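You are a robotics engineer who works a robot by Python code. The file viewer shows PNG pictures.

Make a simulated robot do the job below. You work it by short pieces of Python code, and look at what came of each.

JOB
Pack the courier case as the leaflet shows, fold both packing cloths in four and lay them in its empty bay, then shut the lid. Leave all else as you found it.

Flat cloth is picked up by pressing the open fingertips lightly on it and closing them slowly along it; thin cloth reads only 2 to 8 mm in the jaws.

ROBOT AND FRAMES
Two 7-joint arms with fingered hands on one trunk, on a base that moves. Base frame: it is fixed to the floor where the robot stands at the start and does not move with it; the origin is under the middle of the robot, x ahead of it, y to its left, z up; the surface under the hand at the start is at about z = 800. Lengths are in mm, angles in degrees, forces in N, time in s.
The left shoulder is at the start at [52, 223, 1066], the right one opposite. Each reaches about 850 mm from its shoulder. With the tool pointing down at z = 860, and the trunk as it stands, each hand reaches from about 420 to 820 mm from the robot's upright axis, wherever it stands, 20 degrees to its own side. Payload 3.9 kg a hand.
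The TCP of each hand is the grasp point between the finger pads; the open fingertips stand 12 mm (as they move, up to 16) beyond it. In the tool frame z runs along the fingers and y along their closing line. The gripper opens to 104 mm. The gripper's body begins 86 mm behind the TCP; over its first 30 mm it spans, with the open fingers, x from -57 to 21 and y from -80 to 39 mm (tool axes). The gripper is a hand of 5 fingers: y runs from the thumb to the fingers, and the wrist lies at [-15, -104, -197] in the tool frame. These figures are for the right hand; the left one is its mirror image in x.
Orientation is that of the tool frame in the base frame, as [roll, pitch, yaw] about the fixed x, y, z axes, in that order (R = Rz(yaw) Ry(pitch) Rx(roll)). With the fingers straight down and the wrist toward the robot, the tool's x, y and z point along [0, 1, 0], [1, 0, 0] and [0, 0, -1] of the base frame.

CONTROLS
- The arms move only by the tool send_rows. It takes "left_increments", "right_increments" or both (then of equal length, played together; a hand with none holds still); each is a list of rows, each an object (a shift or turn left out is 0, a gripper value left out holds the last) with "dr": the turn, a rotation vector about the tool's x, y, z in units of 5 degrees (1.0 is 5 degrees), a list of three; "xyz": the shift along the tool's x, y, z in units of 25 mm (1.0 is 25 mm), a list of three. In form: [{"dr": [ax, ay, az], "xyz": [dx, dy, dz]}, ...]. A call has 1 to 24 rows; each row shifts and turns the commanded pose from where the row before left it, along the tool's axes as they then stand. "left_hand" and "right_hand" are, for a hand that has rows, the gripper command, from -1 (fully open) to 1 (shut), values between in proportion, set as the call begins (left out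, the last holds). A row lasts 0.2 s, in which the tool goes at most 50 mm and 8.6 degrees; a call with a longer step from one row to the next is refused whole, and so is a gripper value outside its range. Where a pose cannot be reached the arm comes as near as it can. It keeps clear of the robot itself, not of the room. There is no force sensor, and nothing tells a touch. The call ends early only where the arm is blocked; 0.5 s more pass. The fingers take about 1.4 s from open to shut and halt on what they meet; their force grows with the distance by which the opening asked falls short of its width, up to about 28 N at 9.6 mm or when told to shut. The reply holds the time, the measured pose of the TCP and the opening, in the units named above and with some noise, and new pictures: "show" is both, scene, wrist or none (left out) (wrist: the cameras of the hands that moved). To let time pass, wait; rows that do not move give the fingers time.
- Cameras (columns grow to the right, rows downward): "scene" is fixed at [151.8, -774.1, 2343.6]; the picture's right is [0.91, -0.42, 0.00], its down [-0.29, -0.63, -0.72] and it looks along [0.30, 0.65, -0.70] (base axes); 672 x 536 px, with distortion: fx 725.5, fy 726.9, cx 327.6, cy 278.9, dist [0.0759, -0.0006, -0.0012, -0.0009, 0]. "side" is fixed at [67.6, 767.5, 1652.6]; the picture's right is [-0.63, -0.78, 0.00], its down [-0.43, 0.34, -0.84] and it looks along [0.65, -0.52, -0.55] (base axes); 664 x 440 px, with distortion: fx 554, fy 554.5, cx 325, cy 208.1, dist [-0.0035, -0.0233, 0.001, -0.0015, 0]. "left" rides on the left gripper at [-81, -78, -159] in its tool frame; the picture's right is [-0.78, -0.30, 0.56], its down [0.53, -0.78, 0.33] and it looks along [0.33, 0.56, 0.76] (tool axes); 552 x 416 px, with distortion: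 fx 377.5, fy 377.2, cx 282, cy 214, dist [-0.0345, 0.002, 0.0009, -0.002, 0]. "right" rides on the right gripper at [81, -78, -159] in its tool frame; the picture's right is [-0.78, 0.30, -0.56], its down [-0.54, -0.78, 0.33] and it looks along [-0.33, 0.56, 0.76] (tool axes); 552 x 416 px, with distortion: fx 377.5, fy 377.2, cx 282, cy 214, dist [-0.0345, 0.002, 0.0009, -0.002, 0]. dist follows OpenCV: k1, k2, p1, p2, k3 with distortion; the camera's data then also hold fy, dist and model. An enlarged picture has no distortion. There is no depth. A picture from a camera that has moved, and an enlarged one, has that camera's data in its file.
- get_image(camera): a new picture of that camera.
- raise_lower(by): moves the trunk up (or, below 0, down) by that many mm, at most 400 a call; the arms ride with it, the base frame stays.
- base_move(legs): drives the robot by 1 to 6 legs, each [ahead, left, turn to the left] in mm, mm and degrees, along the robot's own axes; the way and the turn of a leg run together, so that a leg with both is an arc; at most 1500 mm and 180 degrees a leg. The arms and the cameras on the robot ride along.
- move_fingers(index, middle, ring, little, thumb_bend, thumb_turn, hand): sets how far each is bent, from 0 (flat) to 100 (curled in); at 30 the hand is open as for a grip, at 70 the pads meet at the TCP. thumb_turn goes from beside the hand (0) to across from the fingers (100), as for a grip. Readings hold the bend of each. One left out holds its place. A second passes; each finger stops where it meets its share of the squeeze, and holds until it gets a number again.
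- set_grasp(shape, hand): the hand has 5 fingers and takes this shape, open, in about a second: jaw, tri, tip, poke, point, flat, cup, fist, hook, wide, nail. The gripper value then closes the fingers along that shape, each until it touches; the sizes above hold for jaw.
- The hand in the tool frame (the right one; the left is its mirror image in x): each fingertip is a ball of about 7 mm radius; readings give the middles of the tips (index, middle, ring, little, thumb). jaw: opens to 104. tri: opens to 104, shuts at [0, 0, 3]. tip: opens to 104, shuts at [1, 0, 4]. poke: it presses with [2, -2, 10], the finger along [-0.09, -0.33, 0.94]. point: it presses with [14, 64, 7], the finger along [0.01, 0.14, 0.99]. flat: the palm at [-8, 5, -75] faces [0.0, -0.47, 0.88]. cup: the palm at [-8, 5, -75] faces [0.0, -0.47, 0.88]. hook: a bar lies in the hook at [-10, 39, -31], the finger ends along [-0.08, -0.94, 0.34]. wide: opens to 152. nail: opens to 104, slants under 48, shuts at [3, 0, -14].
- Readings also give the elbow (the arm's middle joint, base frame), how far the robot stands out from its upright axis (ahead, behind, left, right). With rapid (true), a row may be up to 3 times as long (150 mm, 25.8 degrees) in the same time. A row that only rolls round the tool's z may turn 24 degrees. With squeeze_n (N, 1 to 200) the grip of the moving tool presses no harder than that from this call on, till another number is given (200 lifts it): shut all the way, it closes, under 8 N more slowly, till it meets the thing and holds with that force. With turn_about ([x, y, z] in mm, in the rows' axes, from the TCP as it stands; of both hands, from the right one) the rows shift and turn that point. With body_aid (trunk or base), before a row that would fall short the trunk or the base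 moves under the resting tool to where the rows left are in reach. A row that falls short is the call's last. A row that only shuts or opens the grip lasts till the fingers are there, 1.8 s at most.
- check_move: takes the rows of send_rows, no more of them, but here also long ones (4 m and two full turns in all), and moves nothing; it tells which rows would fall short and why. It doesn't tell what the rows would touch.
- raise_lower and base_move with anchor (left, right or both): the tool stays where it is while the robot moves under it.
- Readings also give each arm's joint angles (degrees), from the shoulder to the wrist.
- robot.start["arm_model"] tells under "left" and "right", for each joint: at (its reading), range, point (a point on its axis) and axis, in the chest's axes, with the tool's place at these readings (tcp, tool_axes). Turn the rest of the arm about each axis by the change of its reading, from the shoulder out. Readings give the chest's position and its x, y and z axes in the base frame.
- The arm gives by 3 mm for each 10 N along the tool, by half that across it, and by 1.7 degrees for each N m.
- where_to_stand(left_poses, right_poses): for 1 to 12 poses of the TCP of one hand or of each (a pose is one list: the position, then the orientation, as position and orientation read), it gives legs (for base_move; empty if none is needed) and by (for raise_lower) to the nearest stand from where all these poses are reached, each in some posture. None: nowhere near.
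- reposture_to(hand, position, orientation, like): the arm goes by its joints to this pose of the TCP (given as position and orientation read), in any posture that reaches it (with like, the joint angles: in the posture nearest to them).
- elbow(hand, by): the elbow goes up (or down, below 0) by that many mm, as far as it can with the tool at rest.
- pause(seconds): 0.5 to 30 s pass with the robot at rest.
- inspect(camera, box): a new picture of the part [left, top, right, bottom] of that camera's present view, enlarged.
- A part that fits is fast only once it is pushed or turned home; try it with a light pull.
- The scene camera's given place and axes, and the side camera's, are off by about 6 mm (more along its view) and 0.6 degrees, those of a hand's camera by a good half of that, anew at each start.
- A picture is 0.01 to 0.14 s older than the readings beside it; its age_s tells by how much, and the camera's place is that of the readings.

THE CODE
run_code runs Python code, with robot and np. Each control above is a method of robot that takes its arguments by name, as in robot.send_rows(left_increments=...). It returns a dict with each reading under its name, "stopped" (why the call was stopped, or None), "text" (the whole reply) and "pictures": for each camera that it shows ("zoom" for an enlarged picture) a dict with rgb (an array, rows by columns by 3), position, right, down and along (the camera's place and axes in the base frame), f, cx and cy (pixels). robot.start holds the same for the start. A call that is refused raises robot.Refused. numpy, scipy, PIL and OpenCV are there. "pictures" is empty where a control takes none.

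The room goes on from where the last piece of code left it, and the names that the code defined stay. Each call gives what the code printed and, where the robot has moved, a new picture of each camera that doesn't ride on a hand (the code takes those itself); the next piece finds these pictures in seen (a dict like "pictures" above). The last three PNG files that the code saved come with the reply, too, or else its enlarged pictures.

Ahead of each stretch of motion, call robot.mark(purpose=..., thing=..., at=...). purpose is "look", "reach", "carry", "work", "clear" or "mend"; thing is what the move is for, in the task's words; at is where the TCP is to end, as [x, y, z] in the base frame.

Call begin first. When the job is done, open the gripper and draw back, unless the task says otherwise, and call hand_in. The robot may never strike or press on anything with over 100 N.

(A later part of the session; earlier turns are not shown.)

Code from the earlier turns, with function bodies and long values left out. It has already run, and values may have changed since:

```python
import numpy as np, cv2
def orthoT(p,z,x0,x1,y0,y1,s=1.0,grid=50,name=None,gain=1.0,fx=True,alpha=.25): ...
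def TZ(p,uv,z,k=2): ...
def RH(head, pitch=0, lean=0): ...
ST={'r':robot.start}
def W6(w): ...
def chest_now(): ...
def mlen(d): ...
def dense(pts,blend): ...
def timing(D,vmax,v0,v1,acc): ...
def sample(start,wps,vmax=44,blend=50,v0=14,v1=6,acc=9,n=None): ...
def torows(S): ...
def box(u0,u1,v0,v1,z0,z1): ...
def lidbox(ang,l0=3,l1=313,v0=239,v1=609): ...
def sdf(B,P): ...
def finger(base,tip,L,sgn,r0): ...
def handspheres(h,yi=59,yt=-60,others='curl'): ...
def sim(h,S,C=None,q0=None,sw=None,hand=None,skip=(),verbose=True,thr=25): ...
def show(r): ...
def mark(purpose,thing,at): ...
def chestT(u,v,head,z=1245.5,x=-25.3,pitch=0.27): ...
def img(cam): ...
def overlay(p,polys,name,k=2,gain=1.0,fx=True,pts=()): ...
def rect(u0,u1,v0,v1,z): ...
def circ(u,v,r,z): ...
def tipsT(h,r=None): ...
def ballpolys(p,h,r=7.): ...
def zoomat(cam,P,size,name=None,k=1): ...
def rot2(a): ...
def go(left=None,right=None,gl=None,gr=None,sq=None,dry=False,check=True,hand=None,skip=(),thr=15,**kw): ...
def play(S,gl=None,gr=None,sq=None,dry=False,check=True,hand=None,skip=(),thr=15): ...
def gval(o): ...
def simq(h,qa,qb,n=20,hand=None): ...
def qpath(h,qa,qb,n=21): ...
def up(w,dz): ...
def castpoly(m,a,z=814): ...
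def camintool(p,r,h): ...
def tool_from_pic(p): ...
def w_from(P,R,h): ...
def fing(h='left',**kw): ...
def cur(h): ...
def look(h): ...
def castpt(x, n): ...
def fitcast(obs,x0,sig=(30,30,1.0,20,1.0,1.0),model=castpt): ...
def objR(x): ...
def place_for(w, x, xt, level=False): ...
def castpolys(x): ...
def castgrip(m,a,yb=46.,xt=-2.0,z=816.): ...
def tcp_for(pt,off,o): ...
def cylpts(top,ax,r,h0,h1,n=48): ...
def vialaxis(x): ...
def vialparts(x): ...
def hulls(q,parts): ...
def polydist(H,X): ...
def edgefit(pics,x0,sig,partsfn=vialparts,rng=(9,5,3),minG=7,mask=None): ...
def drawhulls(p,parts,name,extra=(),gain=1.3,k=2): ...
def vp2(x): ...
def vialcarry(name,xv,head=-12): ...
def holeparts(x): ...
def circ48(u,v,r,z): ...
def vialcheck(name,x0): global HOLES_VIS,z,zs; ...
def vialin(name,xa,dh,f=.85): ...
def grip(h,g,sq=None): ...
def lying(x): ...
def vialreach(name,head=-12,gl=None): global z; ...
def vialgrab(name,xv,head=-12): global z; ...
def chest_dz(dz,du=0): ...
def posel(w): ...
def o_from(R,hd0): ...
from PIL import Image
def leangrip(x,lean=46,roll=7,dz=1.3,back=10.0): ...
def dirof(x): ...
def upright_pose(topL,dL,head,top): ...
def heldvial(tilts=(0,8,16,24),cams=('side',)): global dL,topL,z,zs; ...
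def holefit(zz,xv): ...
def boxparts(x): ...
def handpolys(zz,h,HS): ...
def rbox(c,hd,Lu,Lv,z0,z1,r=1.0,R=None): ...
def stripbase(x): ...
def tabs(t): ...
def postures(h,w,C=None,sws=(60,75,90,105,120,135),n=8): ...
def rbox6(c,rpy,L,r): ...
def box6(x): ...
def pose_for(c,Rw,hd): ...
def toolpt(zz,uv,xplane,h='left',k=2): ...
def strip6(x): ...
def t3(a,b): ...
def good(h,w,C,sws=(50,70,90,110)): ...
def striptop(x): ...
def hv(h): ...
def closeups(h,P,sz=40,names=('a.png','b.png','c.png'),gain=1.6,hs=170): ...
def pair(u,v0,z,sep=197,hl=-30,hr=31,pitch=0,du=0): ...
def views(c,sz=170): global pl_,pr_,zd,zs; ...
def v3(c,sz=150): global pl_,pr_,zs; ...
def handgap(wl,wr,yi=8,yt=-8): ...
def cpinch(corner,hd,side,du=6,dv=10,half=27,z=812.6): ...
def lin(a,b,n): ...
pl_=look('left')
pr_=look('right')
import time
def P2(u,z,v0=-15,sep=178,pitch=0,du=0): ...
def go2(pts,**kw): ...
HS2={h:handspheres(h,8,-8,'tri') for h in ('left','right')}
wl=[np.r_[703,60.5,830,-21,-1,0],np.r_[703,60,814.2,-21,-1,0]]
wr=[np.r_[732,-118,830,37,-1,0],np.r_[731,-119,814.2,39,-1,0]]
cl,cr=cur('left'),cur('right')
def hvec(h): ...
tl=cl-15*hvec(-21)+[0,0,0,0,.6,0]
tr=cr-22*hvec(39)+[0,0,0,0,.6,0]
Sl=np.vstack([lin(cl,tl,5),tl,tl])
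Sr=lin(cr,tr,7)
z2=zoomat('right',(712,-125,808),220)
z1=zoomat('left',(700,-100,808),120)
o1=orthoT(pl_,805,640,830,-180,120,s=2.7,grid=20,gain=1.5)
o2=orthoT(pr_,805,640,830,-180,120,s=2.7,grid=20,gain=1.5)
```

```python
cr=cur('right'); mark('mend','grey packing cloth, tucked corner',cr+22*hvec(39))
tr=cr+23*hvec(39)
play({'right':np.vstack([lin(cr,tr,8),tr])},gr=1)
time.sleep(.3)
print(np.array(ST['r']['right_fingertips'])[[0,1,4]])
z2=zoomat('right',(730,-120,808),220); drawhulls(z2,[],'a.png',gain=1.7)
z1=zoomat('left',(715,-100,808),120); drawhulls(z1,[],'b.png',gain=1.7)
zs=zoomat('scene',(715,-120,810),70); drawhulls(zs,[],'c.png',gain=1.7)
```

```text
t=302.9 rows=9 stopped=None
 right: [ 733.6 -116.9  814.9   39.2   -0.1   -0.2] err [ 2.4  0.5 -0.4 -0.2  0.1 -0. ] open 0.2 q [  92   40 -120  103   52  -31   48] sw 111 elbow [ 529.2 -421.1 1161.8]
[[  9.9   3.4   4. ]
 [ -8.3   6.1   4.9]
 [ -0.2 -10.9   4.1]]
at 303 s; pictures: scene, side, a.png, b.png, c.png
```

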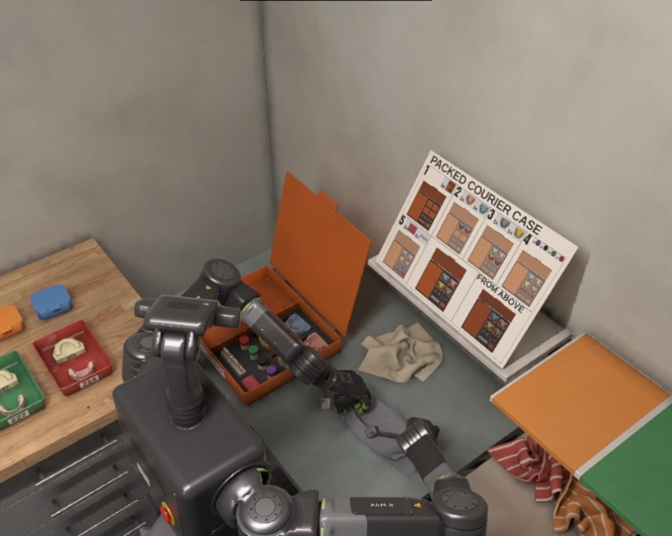

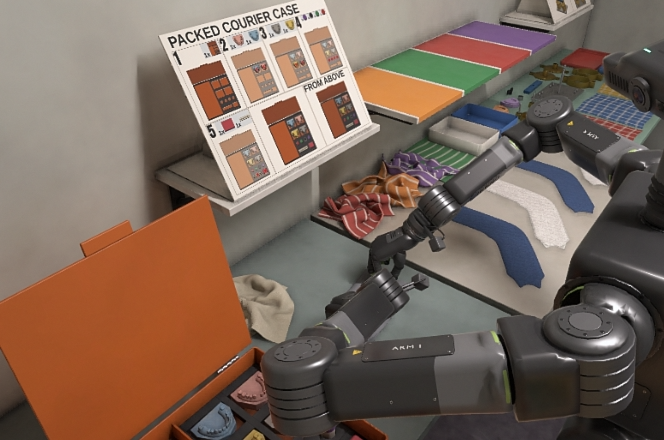

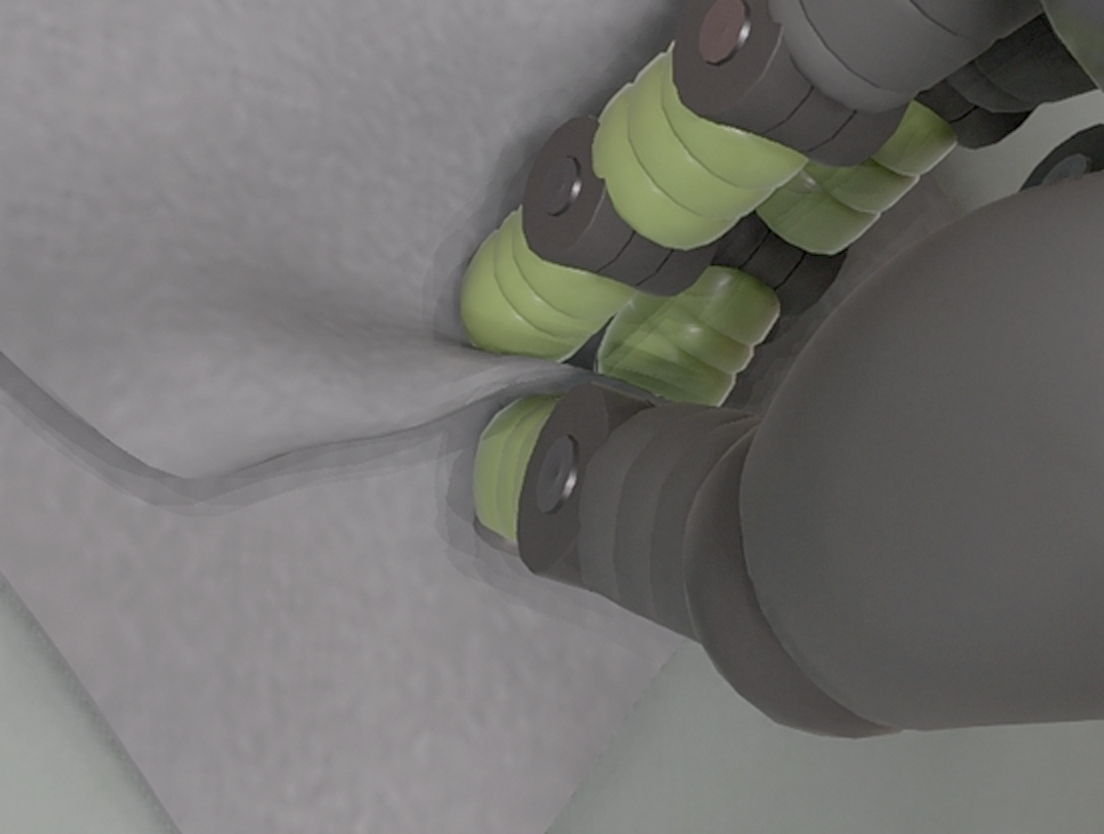

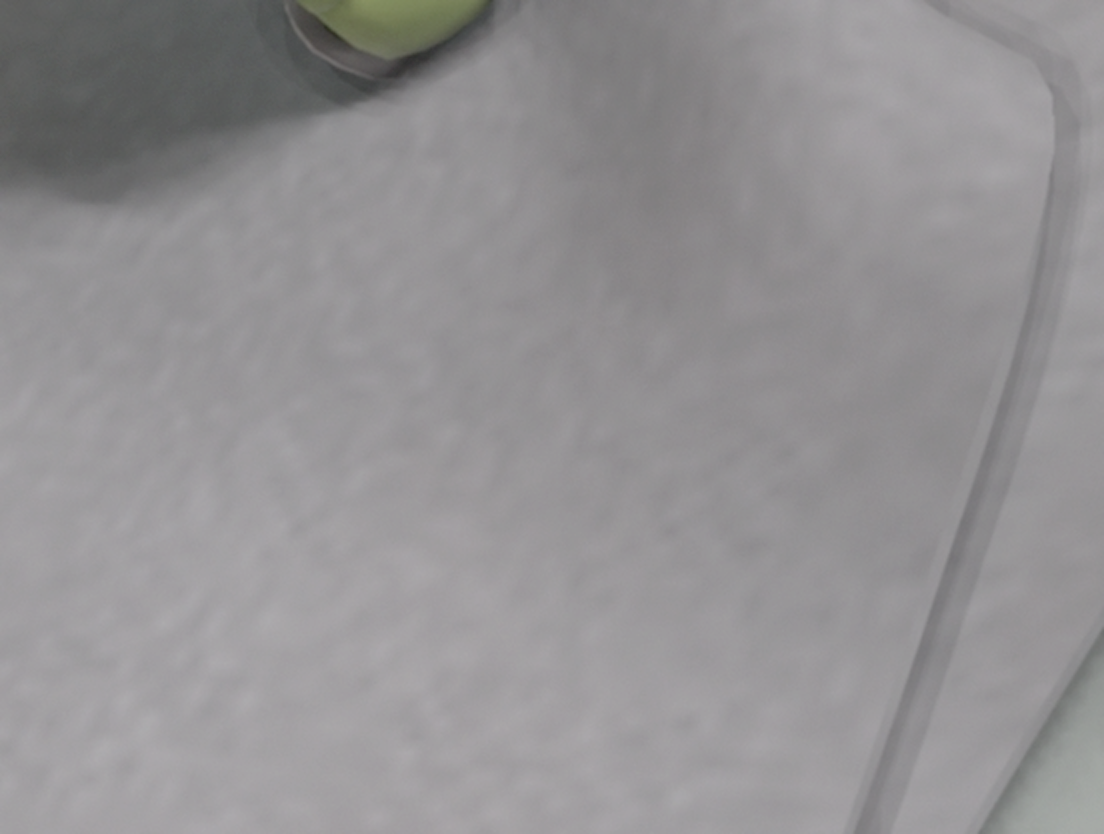

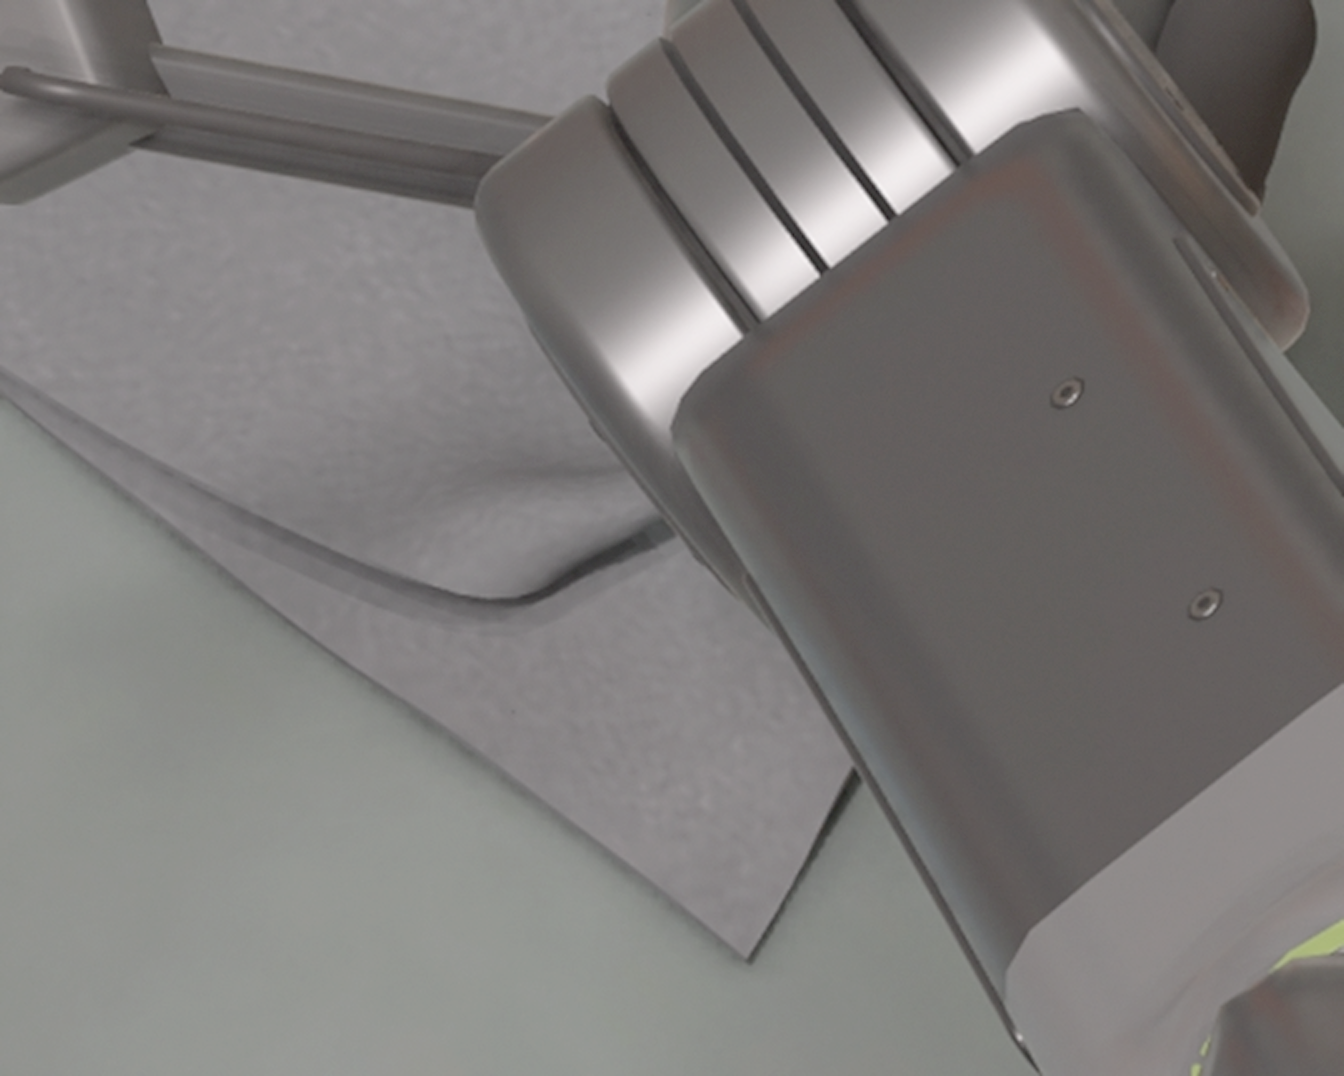

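```python
cr=cur('right')
wr=[cr+[0,0,18,0,-8,0],np.r_[730,-119,850,39,-28,0]]
go(right=wr,dry=True,hand=HS2,skip=('table',)); print(handgap(cur('left'),wr[-1]))
go(right=wr,vmax=22,v0=8,blend=10)
time.sleep(.3)
print(np.array(ST['r']['right_fingertips'])[[0,1,4]])
z2=zoomat('right',(725,-120,825),220); drawhulls(z2,[],'a.png',gain=1.7)
zd=zoomat('side',(720,-120,825),70); drawhulls(zd,[],'b.png',gain=1.7)
zs=zoomat('scene',(720,-120,825),70); drawhulls(zs,[],'c.png',gain=1.7)
```

```text
right n=7 margin(28, 'j3', 0) fails[] q_end [  97   26 -115   85   93  -59   20] {}
every row is in reach
right fingertips at the last pose, as now bent (base frame): [[732.0, 41.0, 845.0], [747.0, 31.0, 843.0], [771.0, 34.0, 904.0], [781.0, 29.0, 911.0], [731.0, 25.0, 852.0]]
(77.9, 'cam', 'cam')
t=305.0 rows=8 stopped=None
 right: [ 728.5 -119.   851.5   39.   -28.     0.2] err [-1.5  0.   1.5  0.  -0.   0.2] open 0.2 q [ 100   25 -119   86   96  -56   20] sw 115 elbow [ 571.5 -350.4 1200.2]
[[  9.4   2.9   4.3]
 [ -8.6   5.4   4.7]
 [ -0.2 -11.1   5. ]]
at 305 s; pictures: scene, side, a.png, b.png, c.png
```

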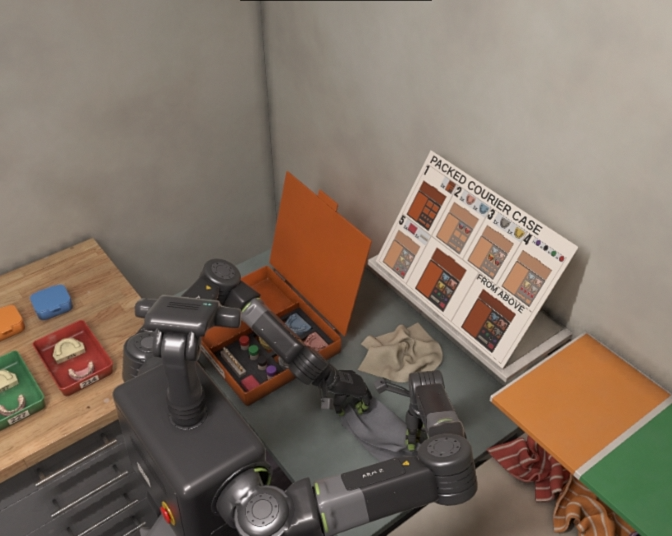

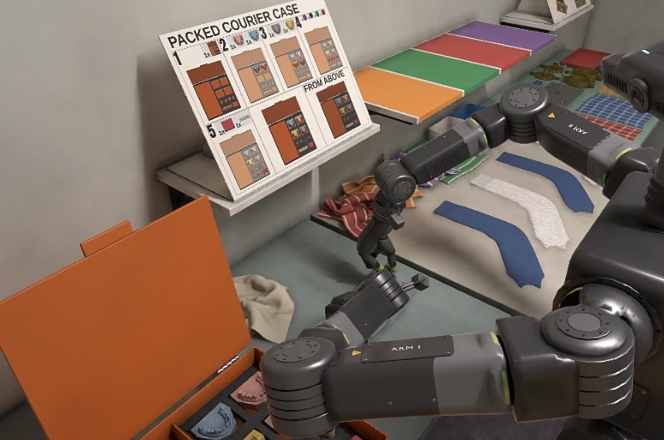

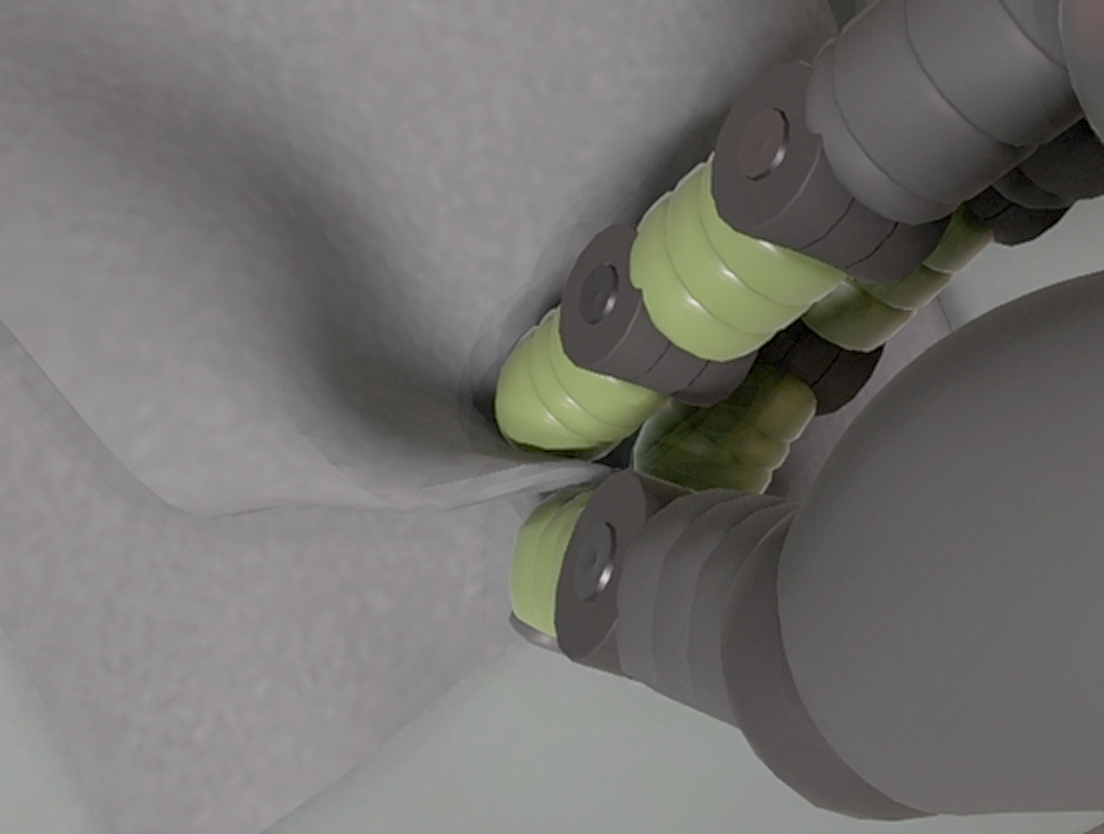

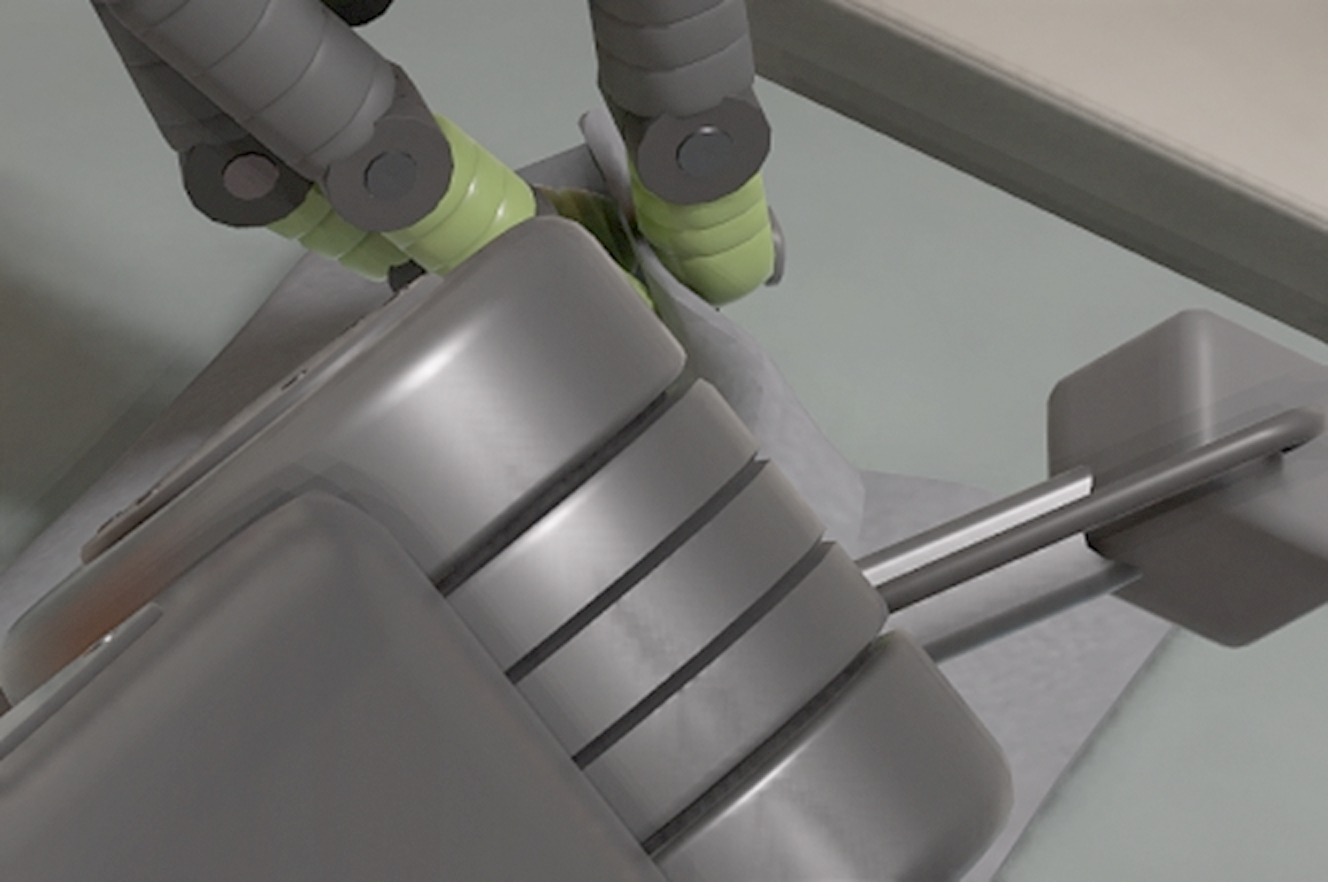

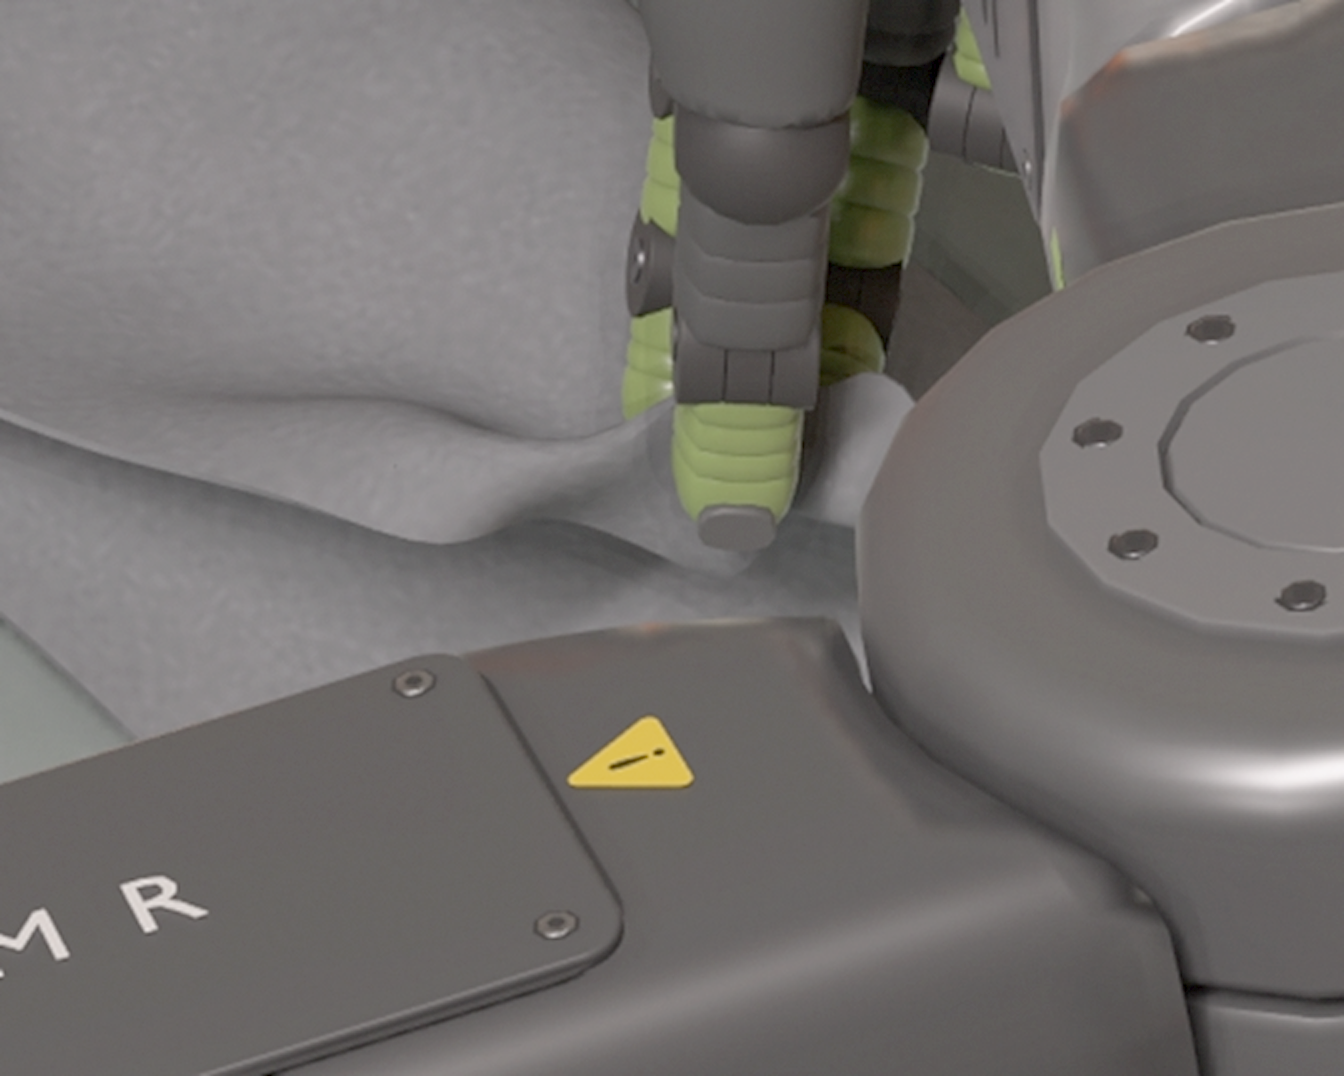

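```python
h=hvec(39); b=np.r_[727,-120.5,0,39,0,0]
wr=[b-3*h+[0,0,832,0,-30,0], b-3*h+[0,0,821,0,-30,0], b+4*h+[0,0,818.5,0,-22,0], b+10*h+[0,0,816.5,0,-10,0], b+12*h+[0,0,815,0,2,0]]
go(right=wr,vmax=22,v0=8,v1=5,blend=4)
time.sleep(.3)
print(np.array(ST['r']['right_fingertips'])[[0,1,4]],tipsT('right')[[0,1,4]])
z2=zoomat('right',(725,-120,810),200); drawhulls(z2,[],'a.png',gain=1.7)
zd=zoomat('side',(720,-120,815),70); drawhulls(zd,[],'b.png',gain=1.7)
zs=zoomat('scene',(720,-120,815),70); drawhulls(zs,[],'c.png',gain=1.7)
```

```text
t=307.8 rows=11 stopped=None
 right: [ 738.1 -114.3  815.1   38.9    2.     0. ] err [ 1.7 -1.3  0.1 -0.1  0.   0. ] open 0.2 q [  90   40 -118  102   48  -30   50] sw 109 elbow [ 530.9 -425.5 1155.3]
[[  9.4   3.7   4.9]
 [ -9.5   6.    5.3]
 [  0.  -10.3   4.2]] [[ 735.2 -104.5  810.3]
 [ 748.9 -117.8  810. ]
 [ 730.2 -120.6  810.5]]
at 308 s; pictures: scene, side, a.png, b.png, c.png
```

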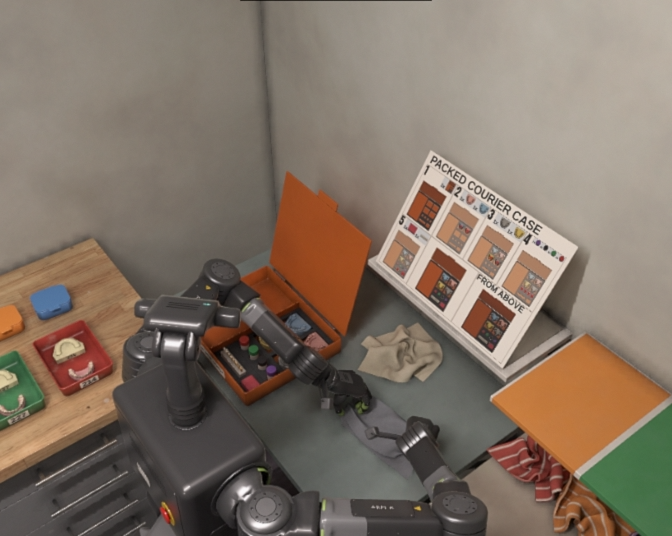

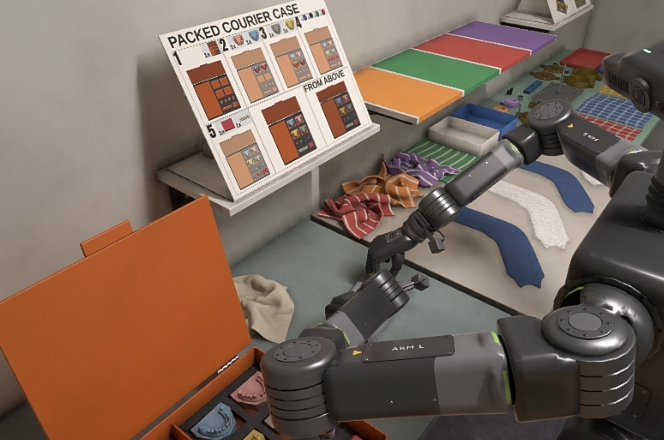

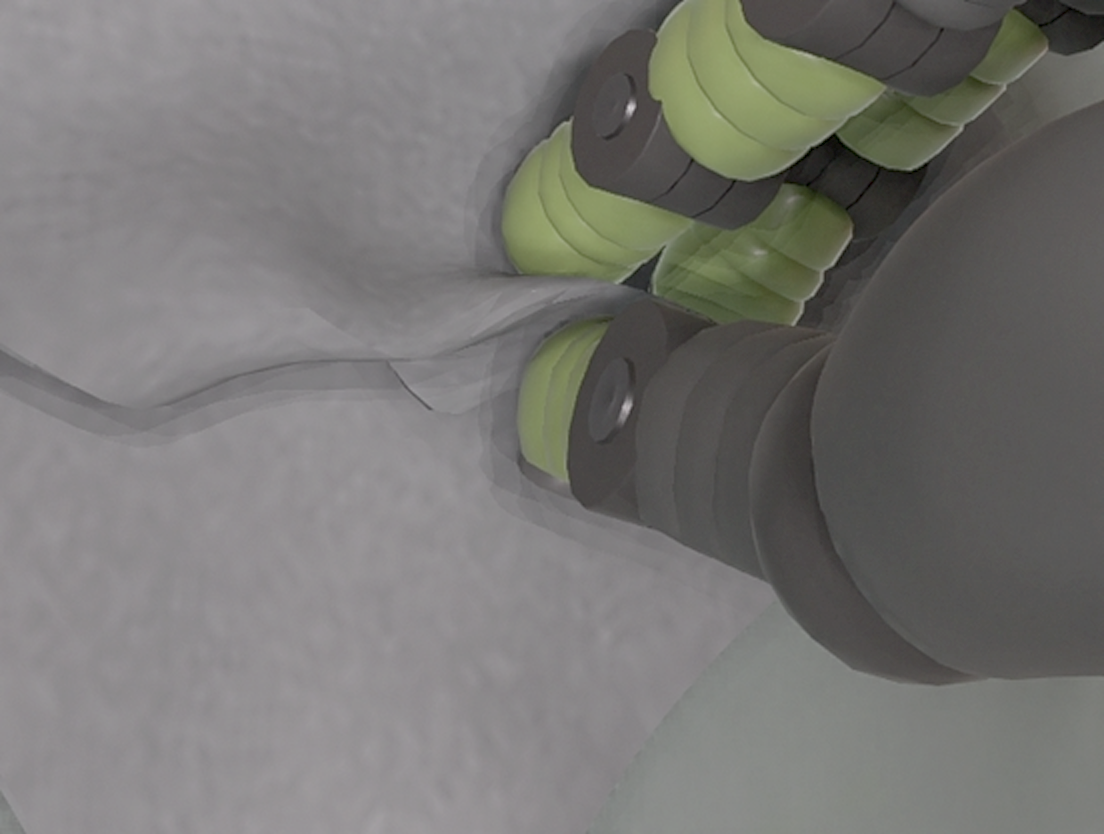

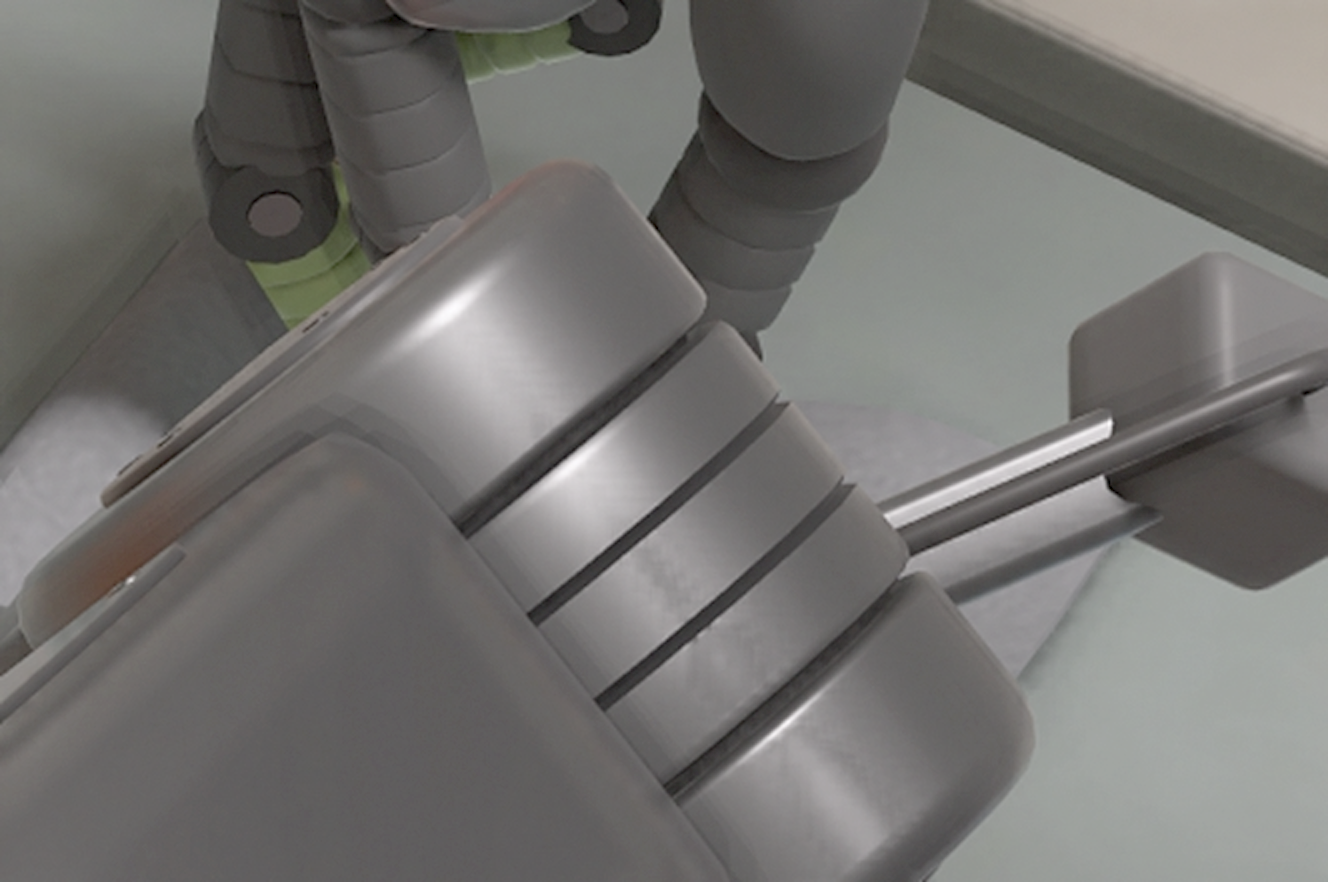

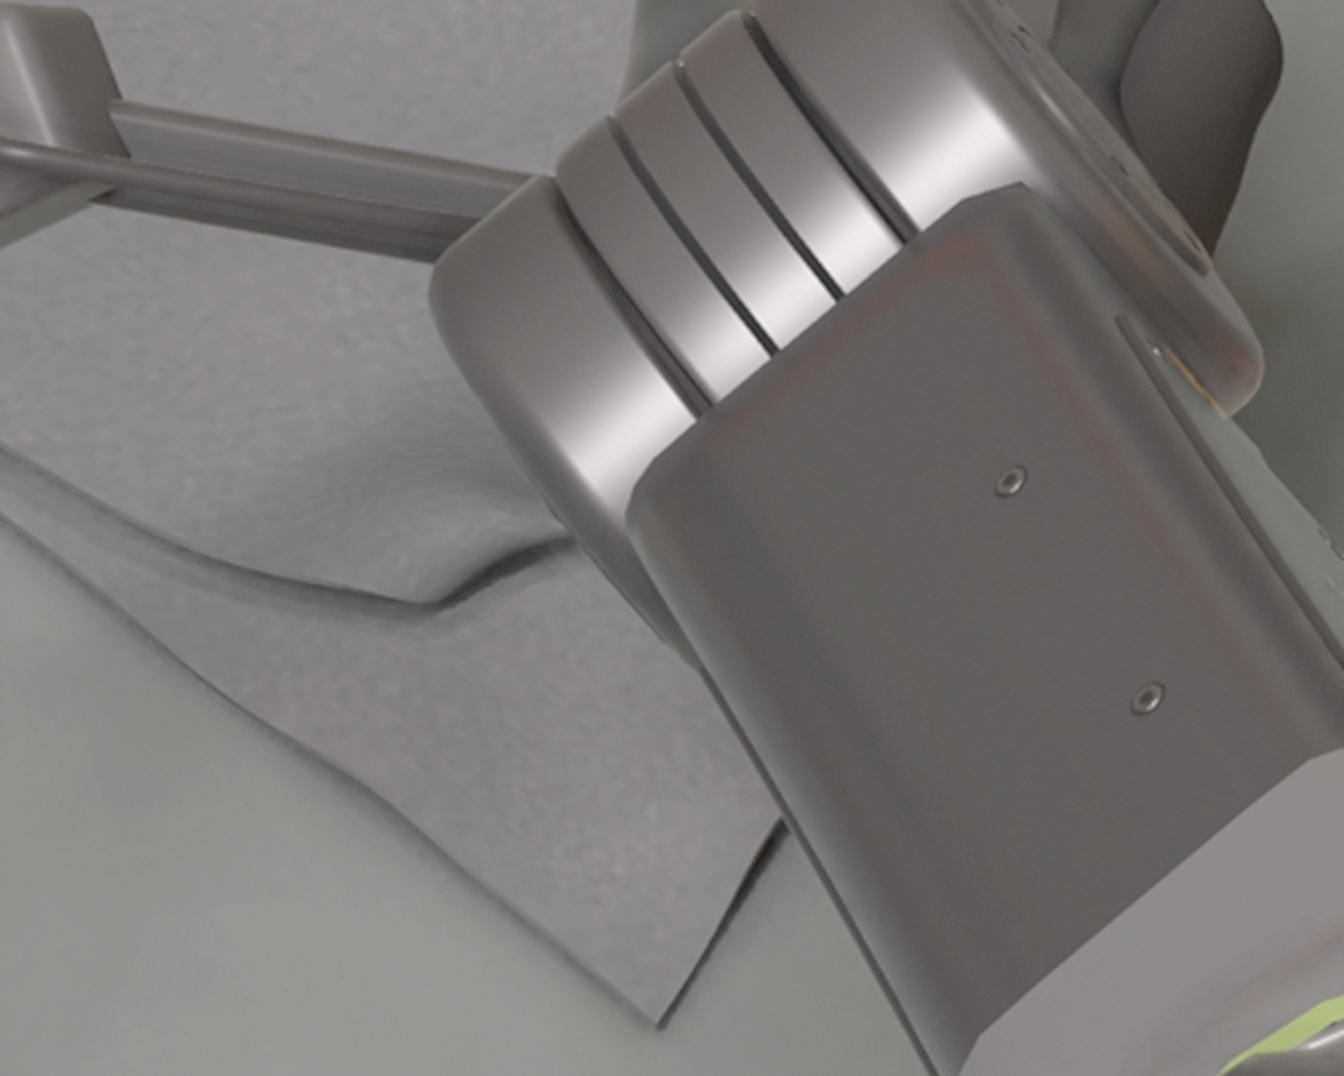

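```python
cr=cur('right'); xv=hvec(39+90); up_=np.array([0,0,1,0,0,0.])
for uv in [(435,410),(390,365),(515,380),(130,405)]:
    P=TZ(z2,uv,806); print(uv,P,(P-cr[:3])@RH(*cr[3:]))
a=cr+17*h+6*up_; b2=a+8*h+4*xv+0*up_; c2=a+13*h+7*xv-2.5*up_; d2=c2-2.5*up_
S=np.vstack([cr,cr+2*h+1*up_,cr+7*h+3*up_,cr+12*h+5*up_,a,a+3*h+1.5*xv,b2,c2,d2])
play({'right':S},gr=gval(36))
time.sleep(.3)
print(np.array(ST['r']['right_fingertips'])[[0,1,4]],tipsT('right')[[0,1,4]])
z2=zoomat('right',(738,-112,810),220); drawhulls(z2,[],'a.png',gain=1.7)
z1=zoomat('left',(725,-100,810),120); drawhulls(z1,[],'b.png',gain=1.7)
zs=zoomat('scene',(725,-120,815),70); drawhulls(zs,[],'c.png',gain=1.7)
```

```text
(435, 410) [ 716.5 -114.6  806. ] [ 13.3 -17.4   8.5]
(390, 365) [ 714.2 -109.3  806. ] [ 18.8 -15.8   8.6]
(515, 380) [ 725.1 -115.6  806. ] [  7.  -11.2   8.7]
(130, 405) [ 691.4 -102.7  806. ] [ 38.3 -29.4   8.1]
t=309.8 rows=8 stopped=None
 right: [755.2 -89.1 816.8  38.9   2.    0. ] err [-1.8  0.9  0.7  0.   0.   0. ] open 36.3 q [  91   35 -119   98   51  -30   51] sw 111 elbow [ 548.  -401.  1155.6]
[[  7.8  25.3   3.9]
 [ -8.7  25.    4.2]
 [ -0.2 -26.    3.1]] [[ 770.1  -67.   813.8]
 [ 780.2  -80.   813.5]
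 [ 735.2 -105.5  812.8]]
at 310 s; pictures: scene, side, a.png, b.png, c.png
```

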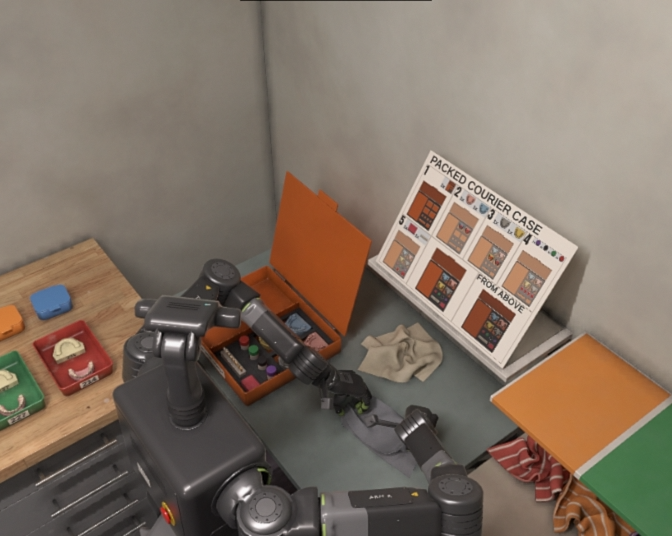

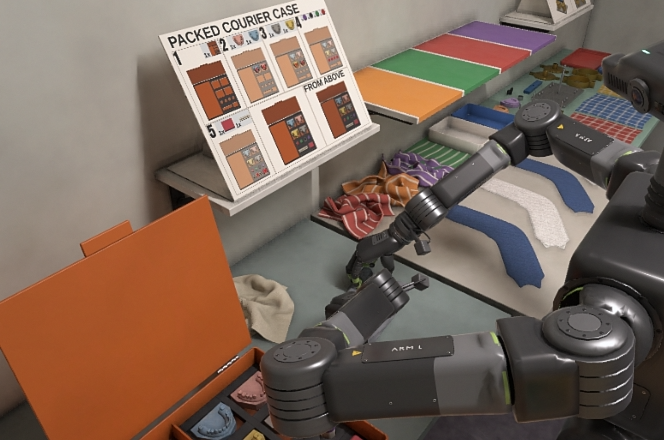

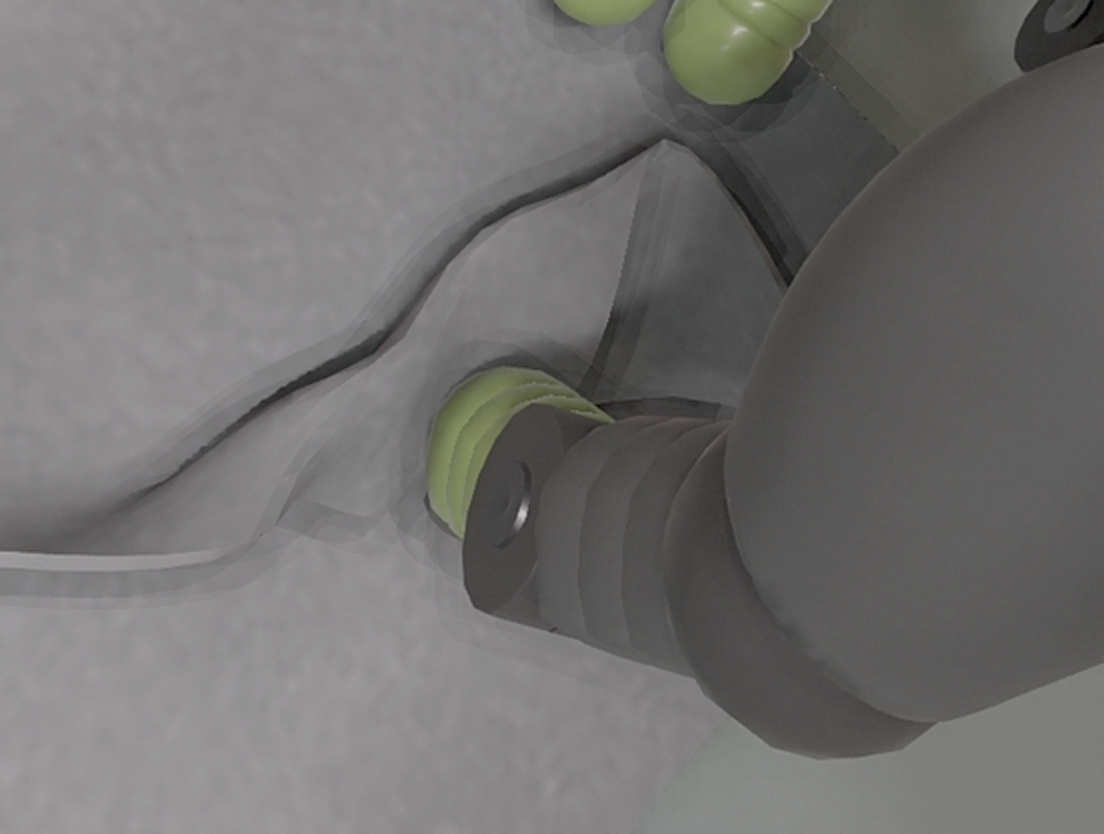

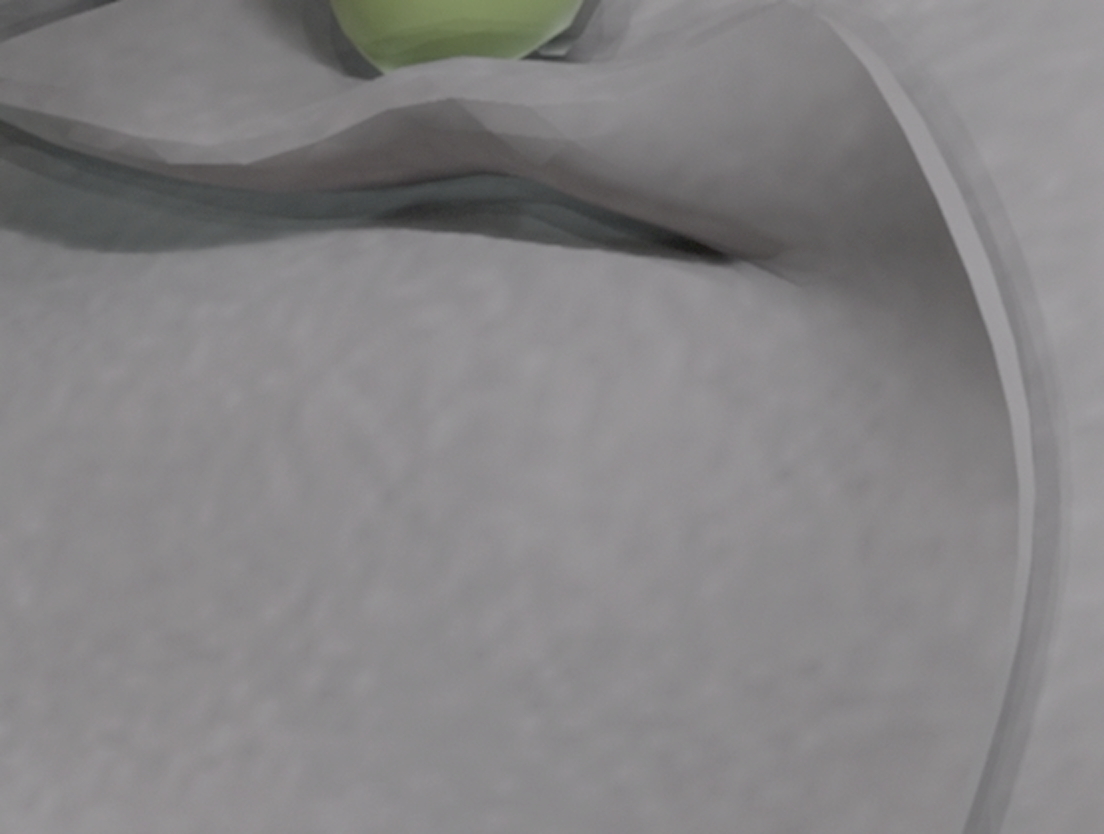

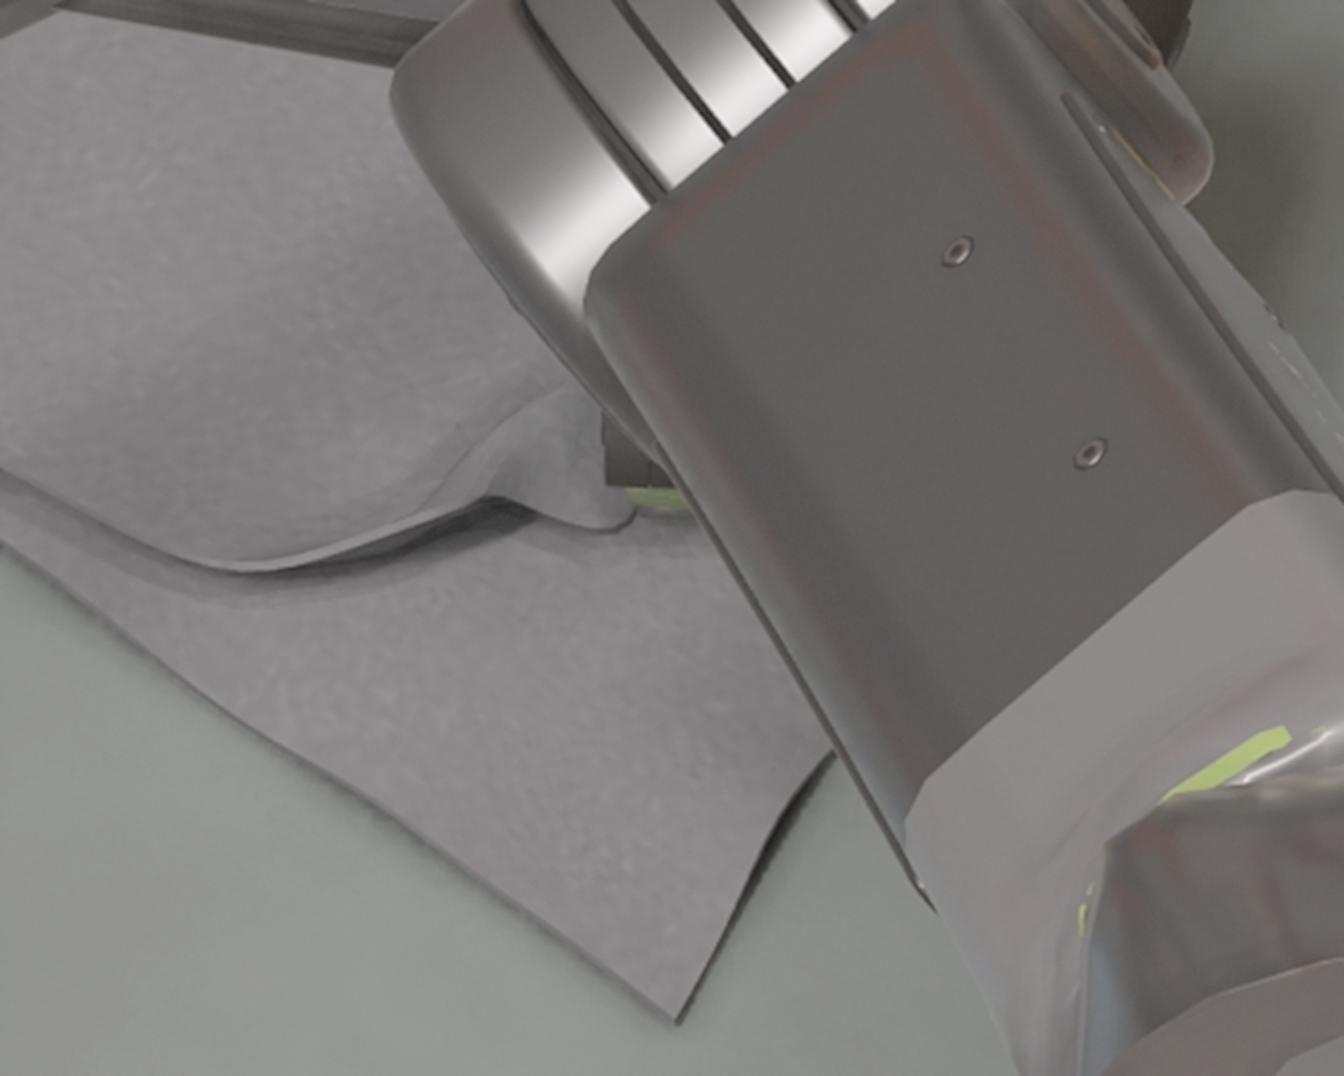

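```python
cr=cur('right')
a=np.r_[cr[0],cr[1],814,39,-2.2,0]
play({'right':lin(cr,a,2)})
F=a[:2]+25*h[:2]
def spread(F,hd,op,z,p): return np.r_[F-(op/2+7)*hvec(hd)[:2],z,hd,p,0]
b2=spread(F,43,64,813,-1); c2=spread(F,46,88,812,.3)
play({'right':np.vstack([lin(a,b2,2),b2])},gr=gval(64),sq=12)
print(tipsT('right')[[0,1,4]])
pr_=look('right'); drawhulls(pr_,[],'a.png',gain=1.7)
zs=zoomat('scene',(725,-120,815),90); drawhulls(zs,[],'c.png',gain=1.7)
```

```text
t=310.6 rows=2 stopped=None
 right: [756.4 -89.5 813.9  39.   -2.   -0.4] err [ 1.2 -0.5 -0.1  0.   0.2 -0.4] open 36.4 q [  94   32 -121   95   59  -31   46] sw 114 elbow [ 553.4 -386.9 1167.3]
t=311.8 rows=3 stopped=None
 right: [ 747.1 -100.9  813.8   42.9   -0.7   -0.4] err [ 1.  -1.   0.8 -0.1  0.3 -0.4] open 68.9 q [  94   35 -122   97   60  -27   42] sw 114 elbow [ 545.6 -400.4 1170.3]
[[ 772.   -66.1  809.1]
 [ 786.2  -76.6  810.6]
 [ 717.9 -128.8  811.8]]
at 312 s; pictures: scene, side, a.png, c.png
```

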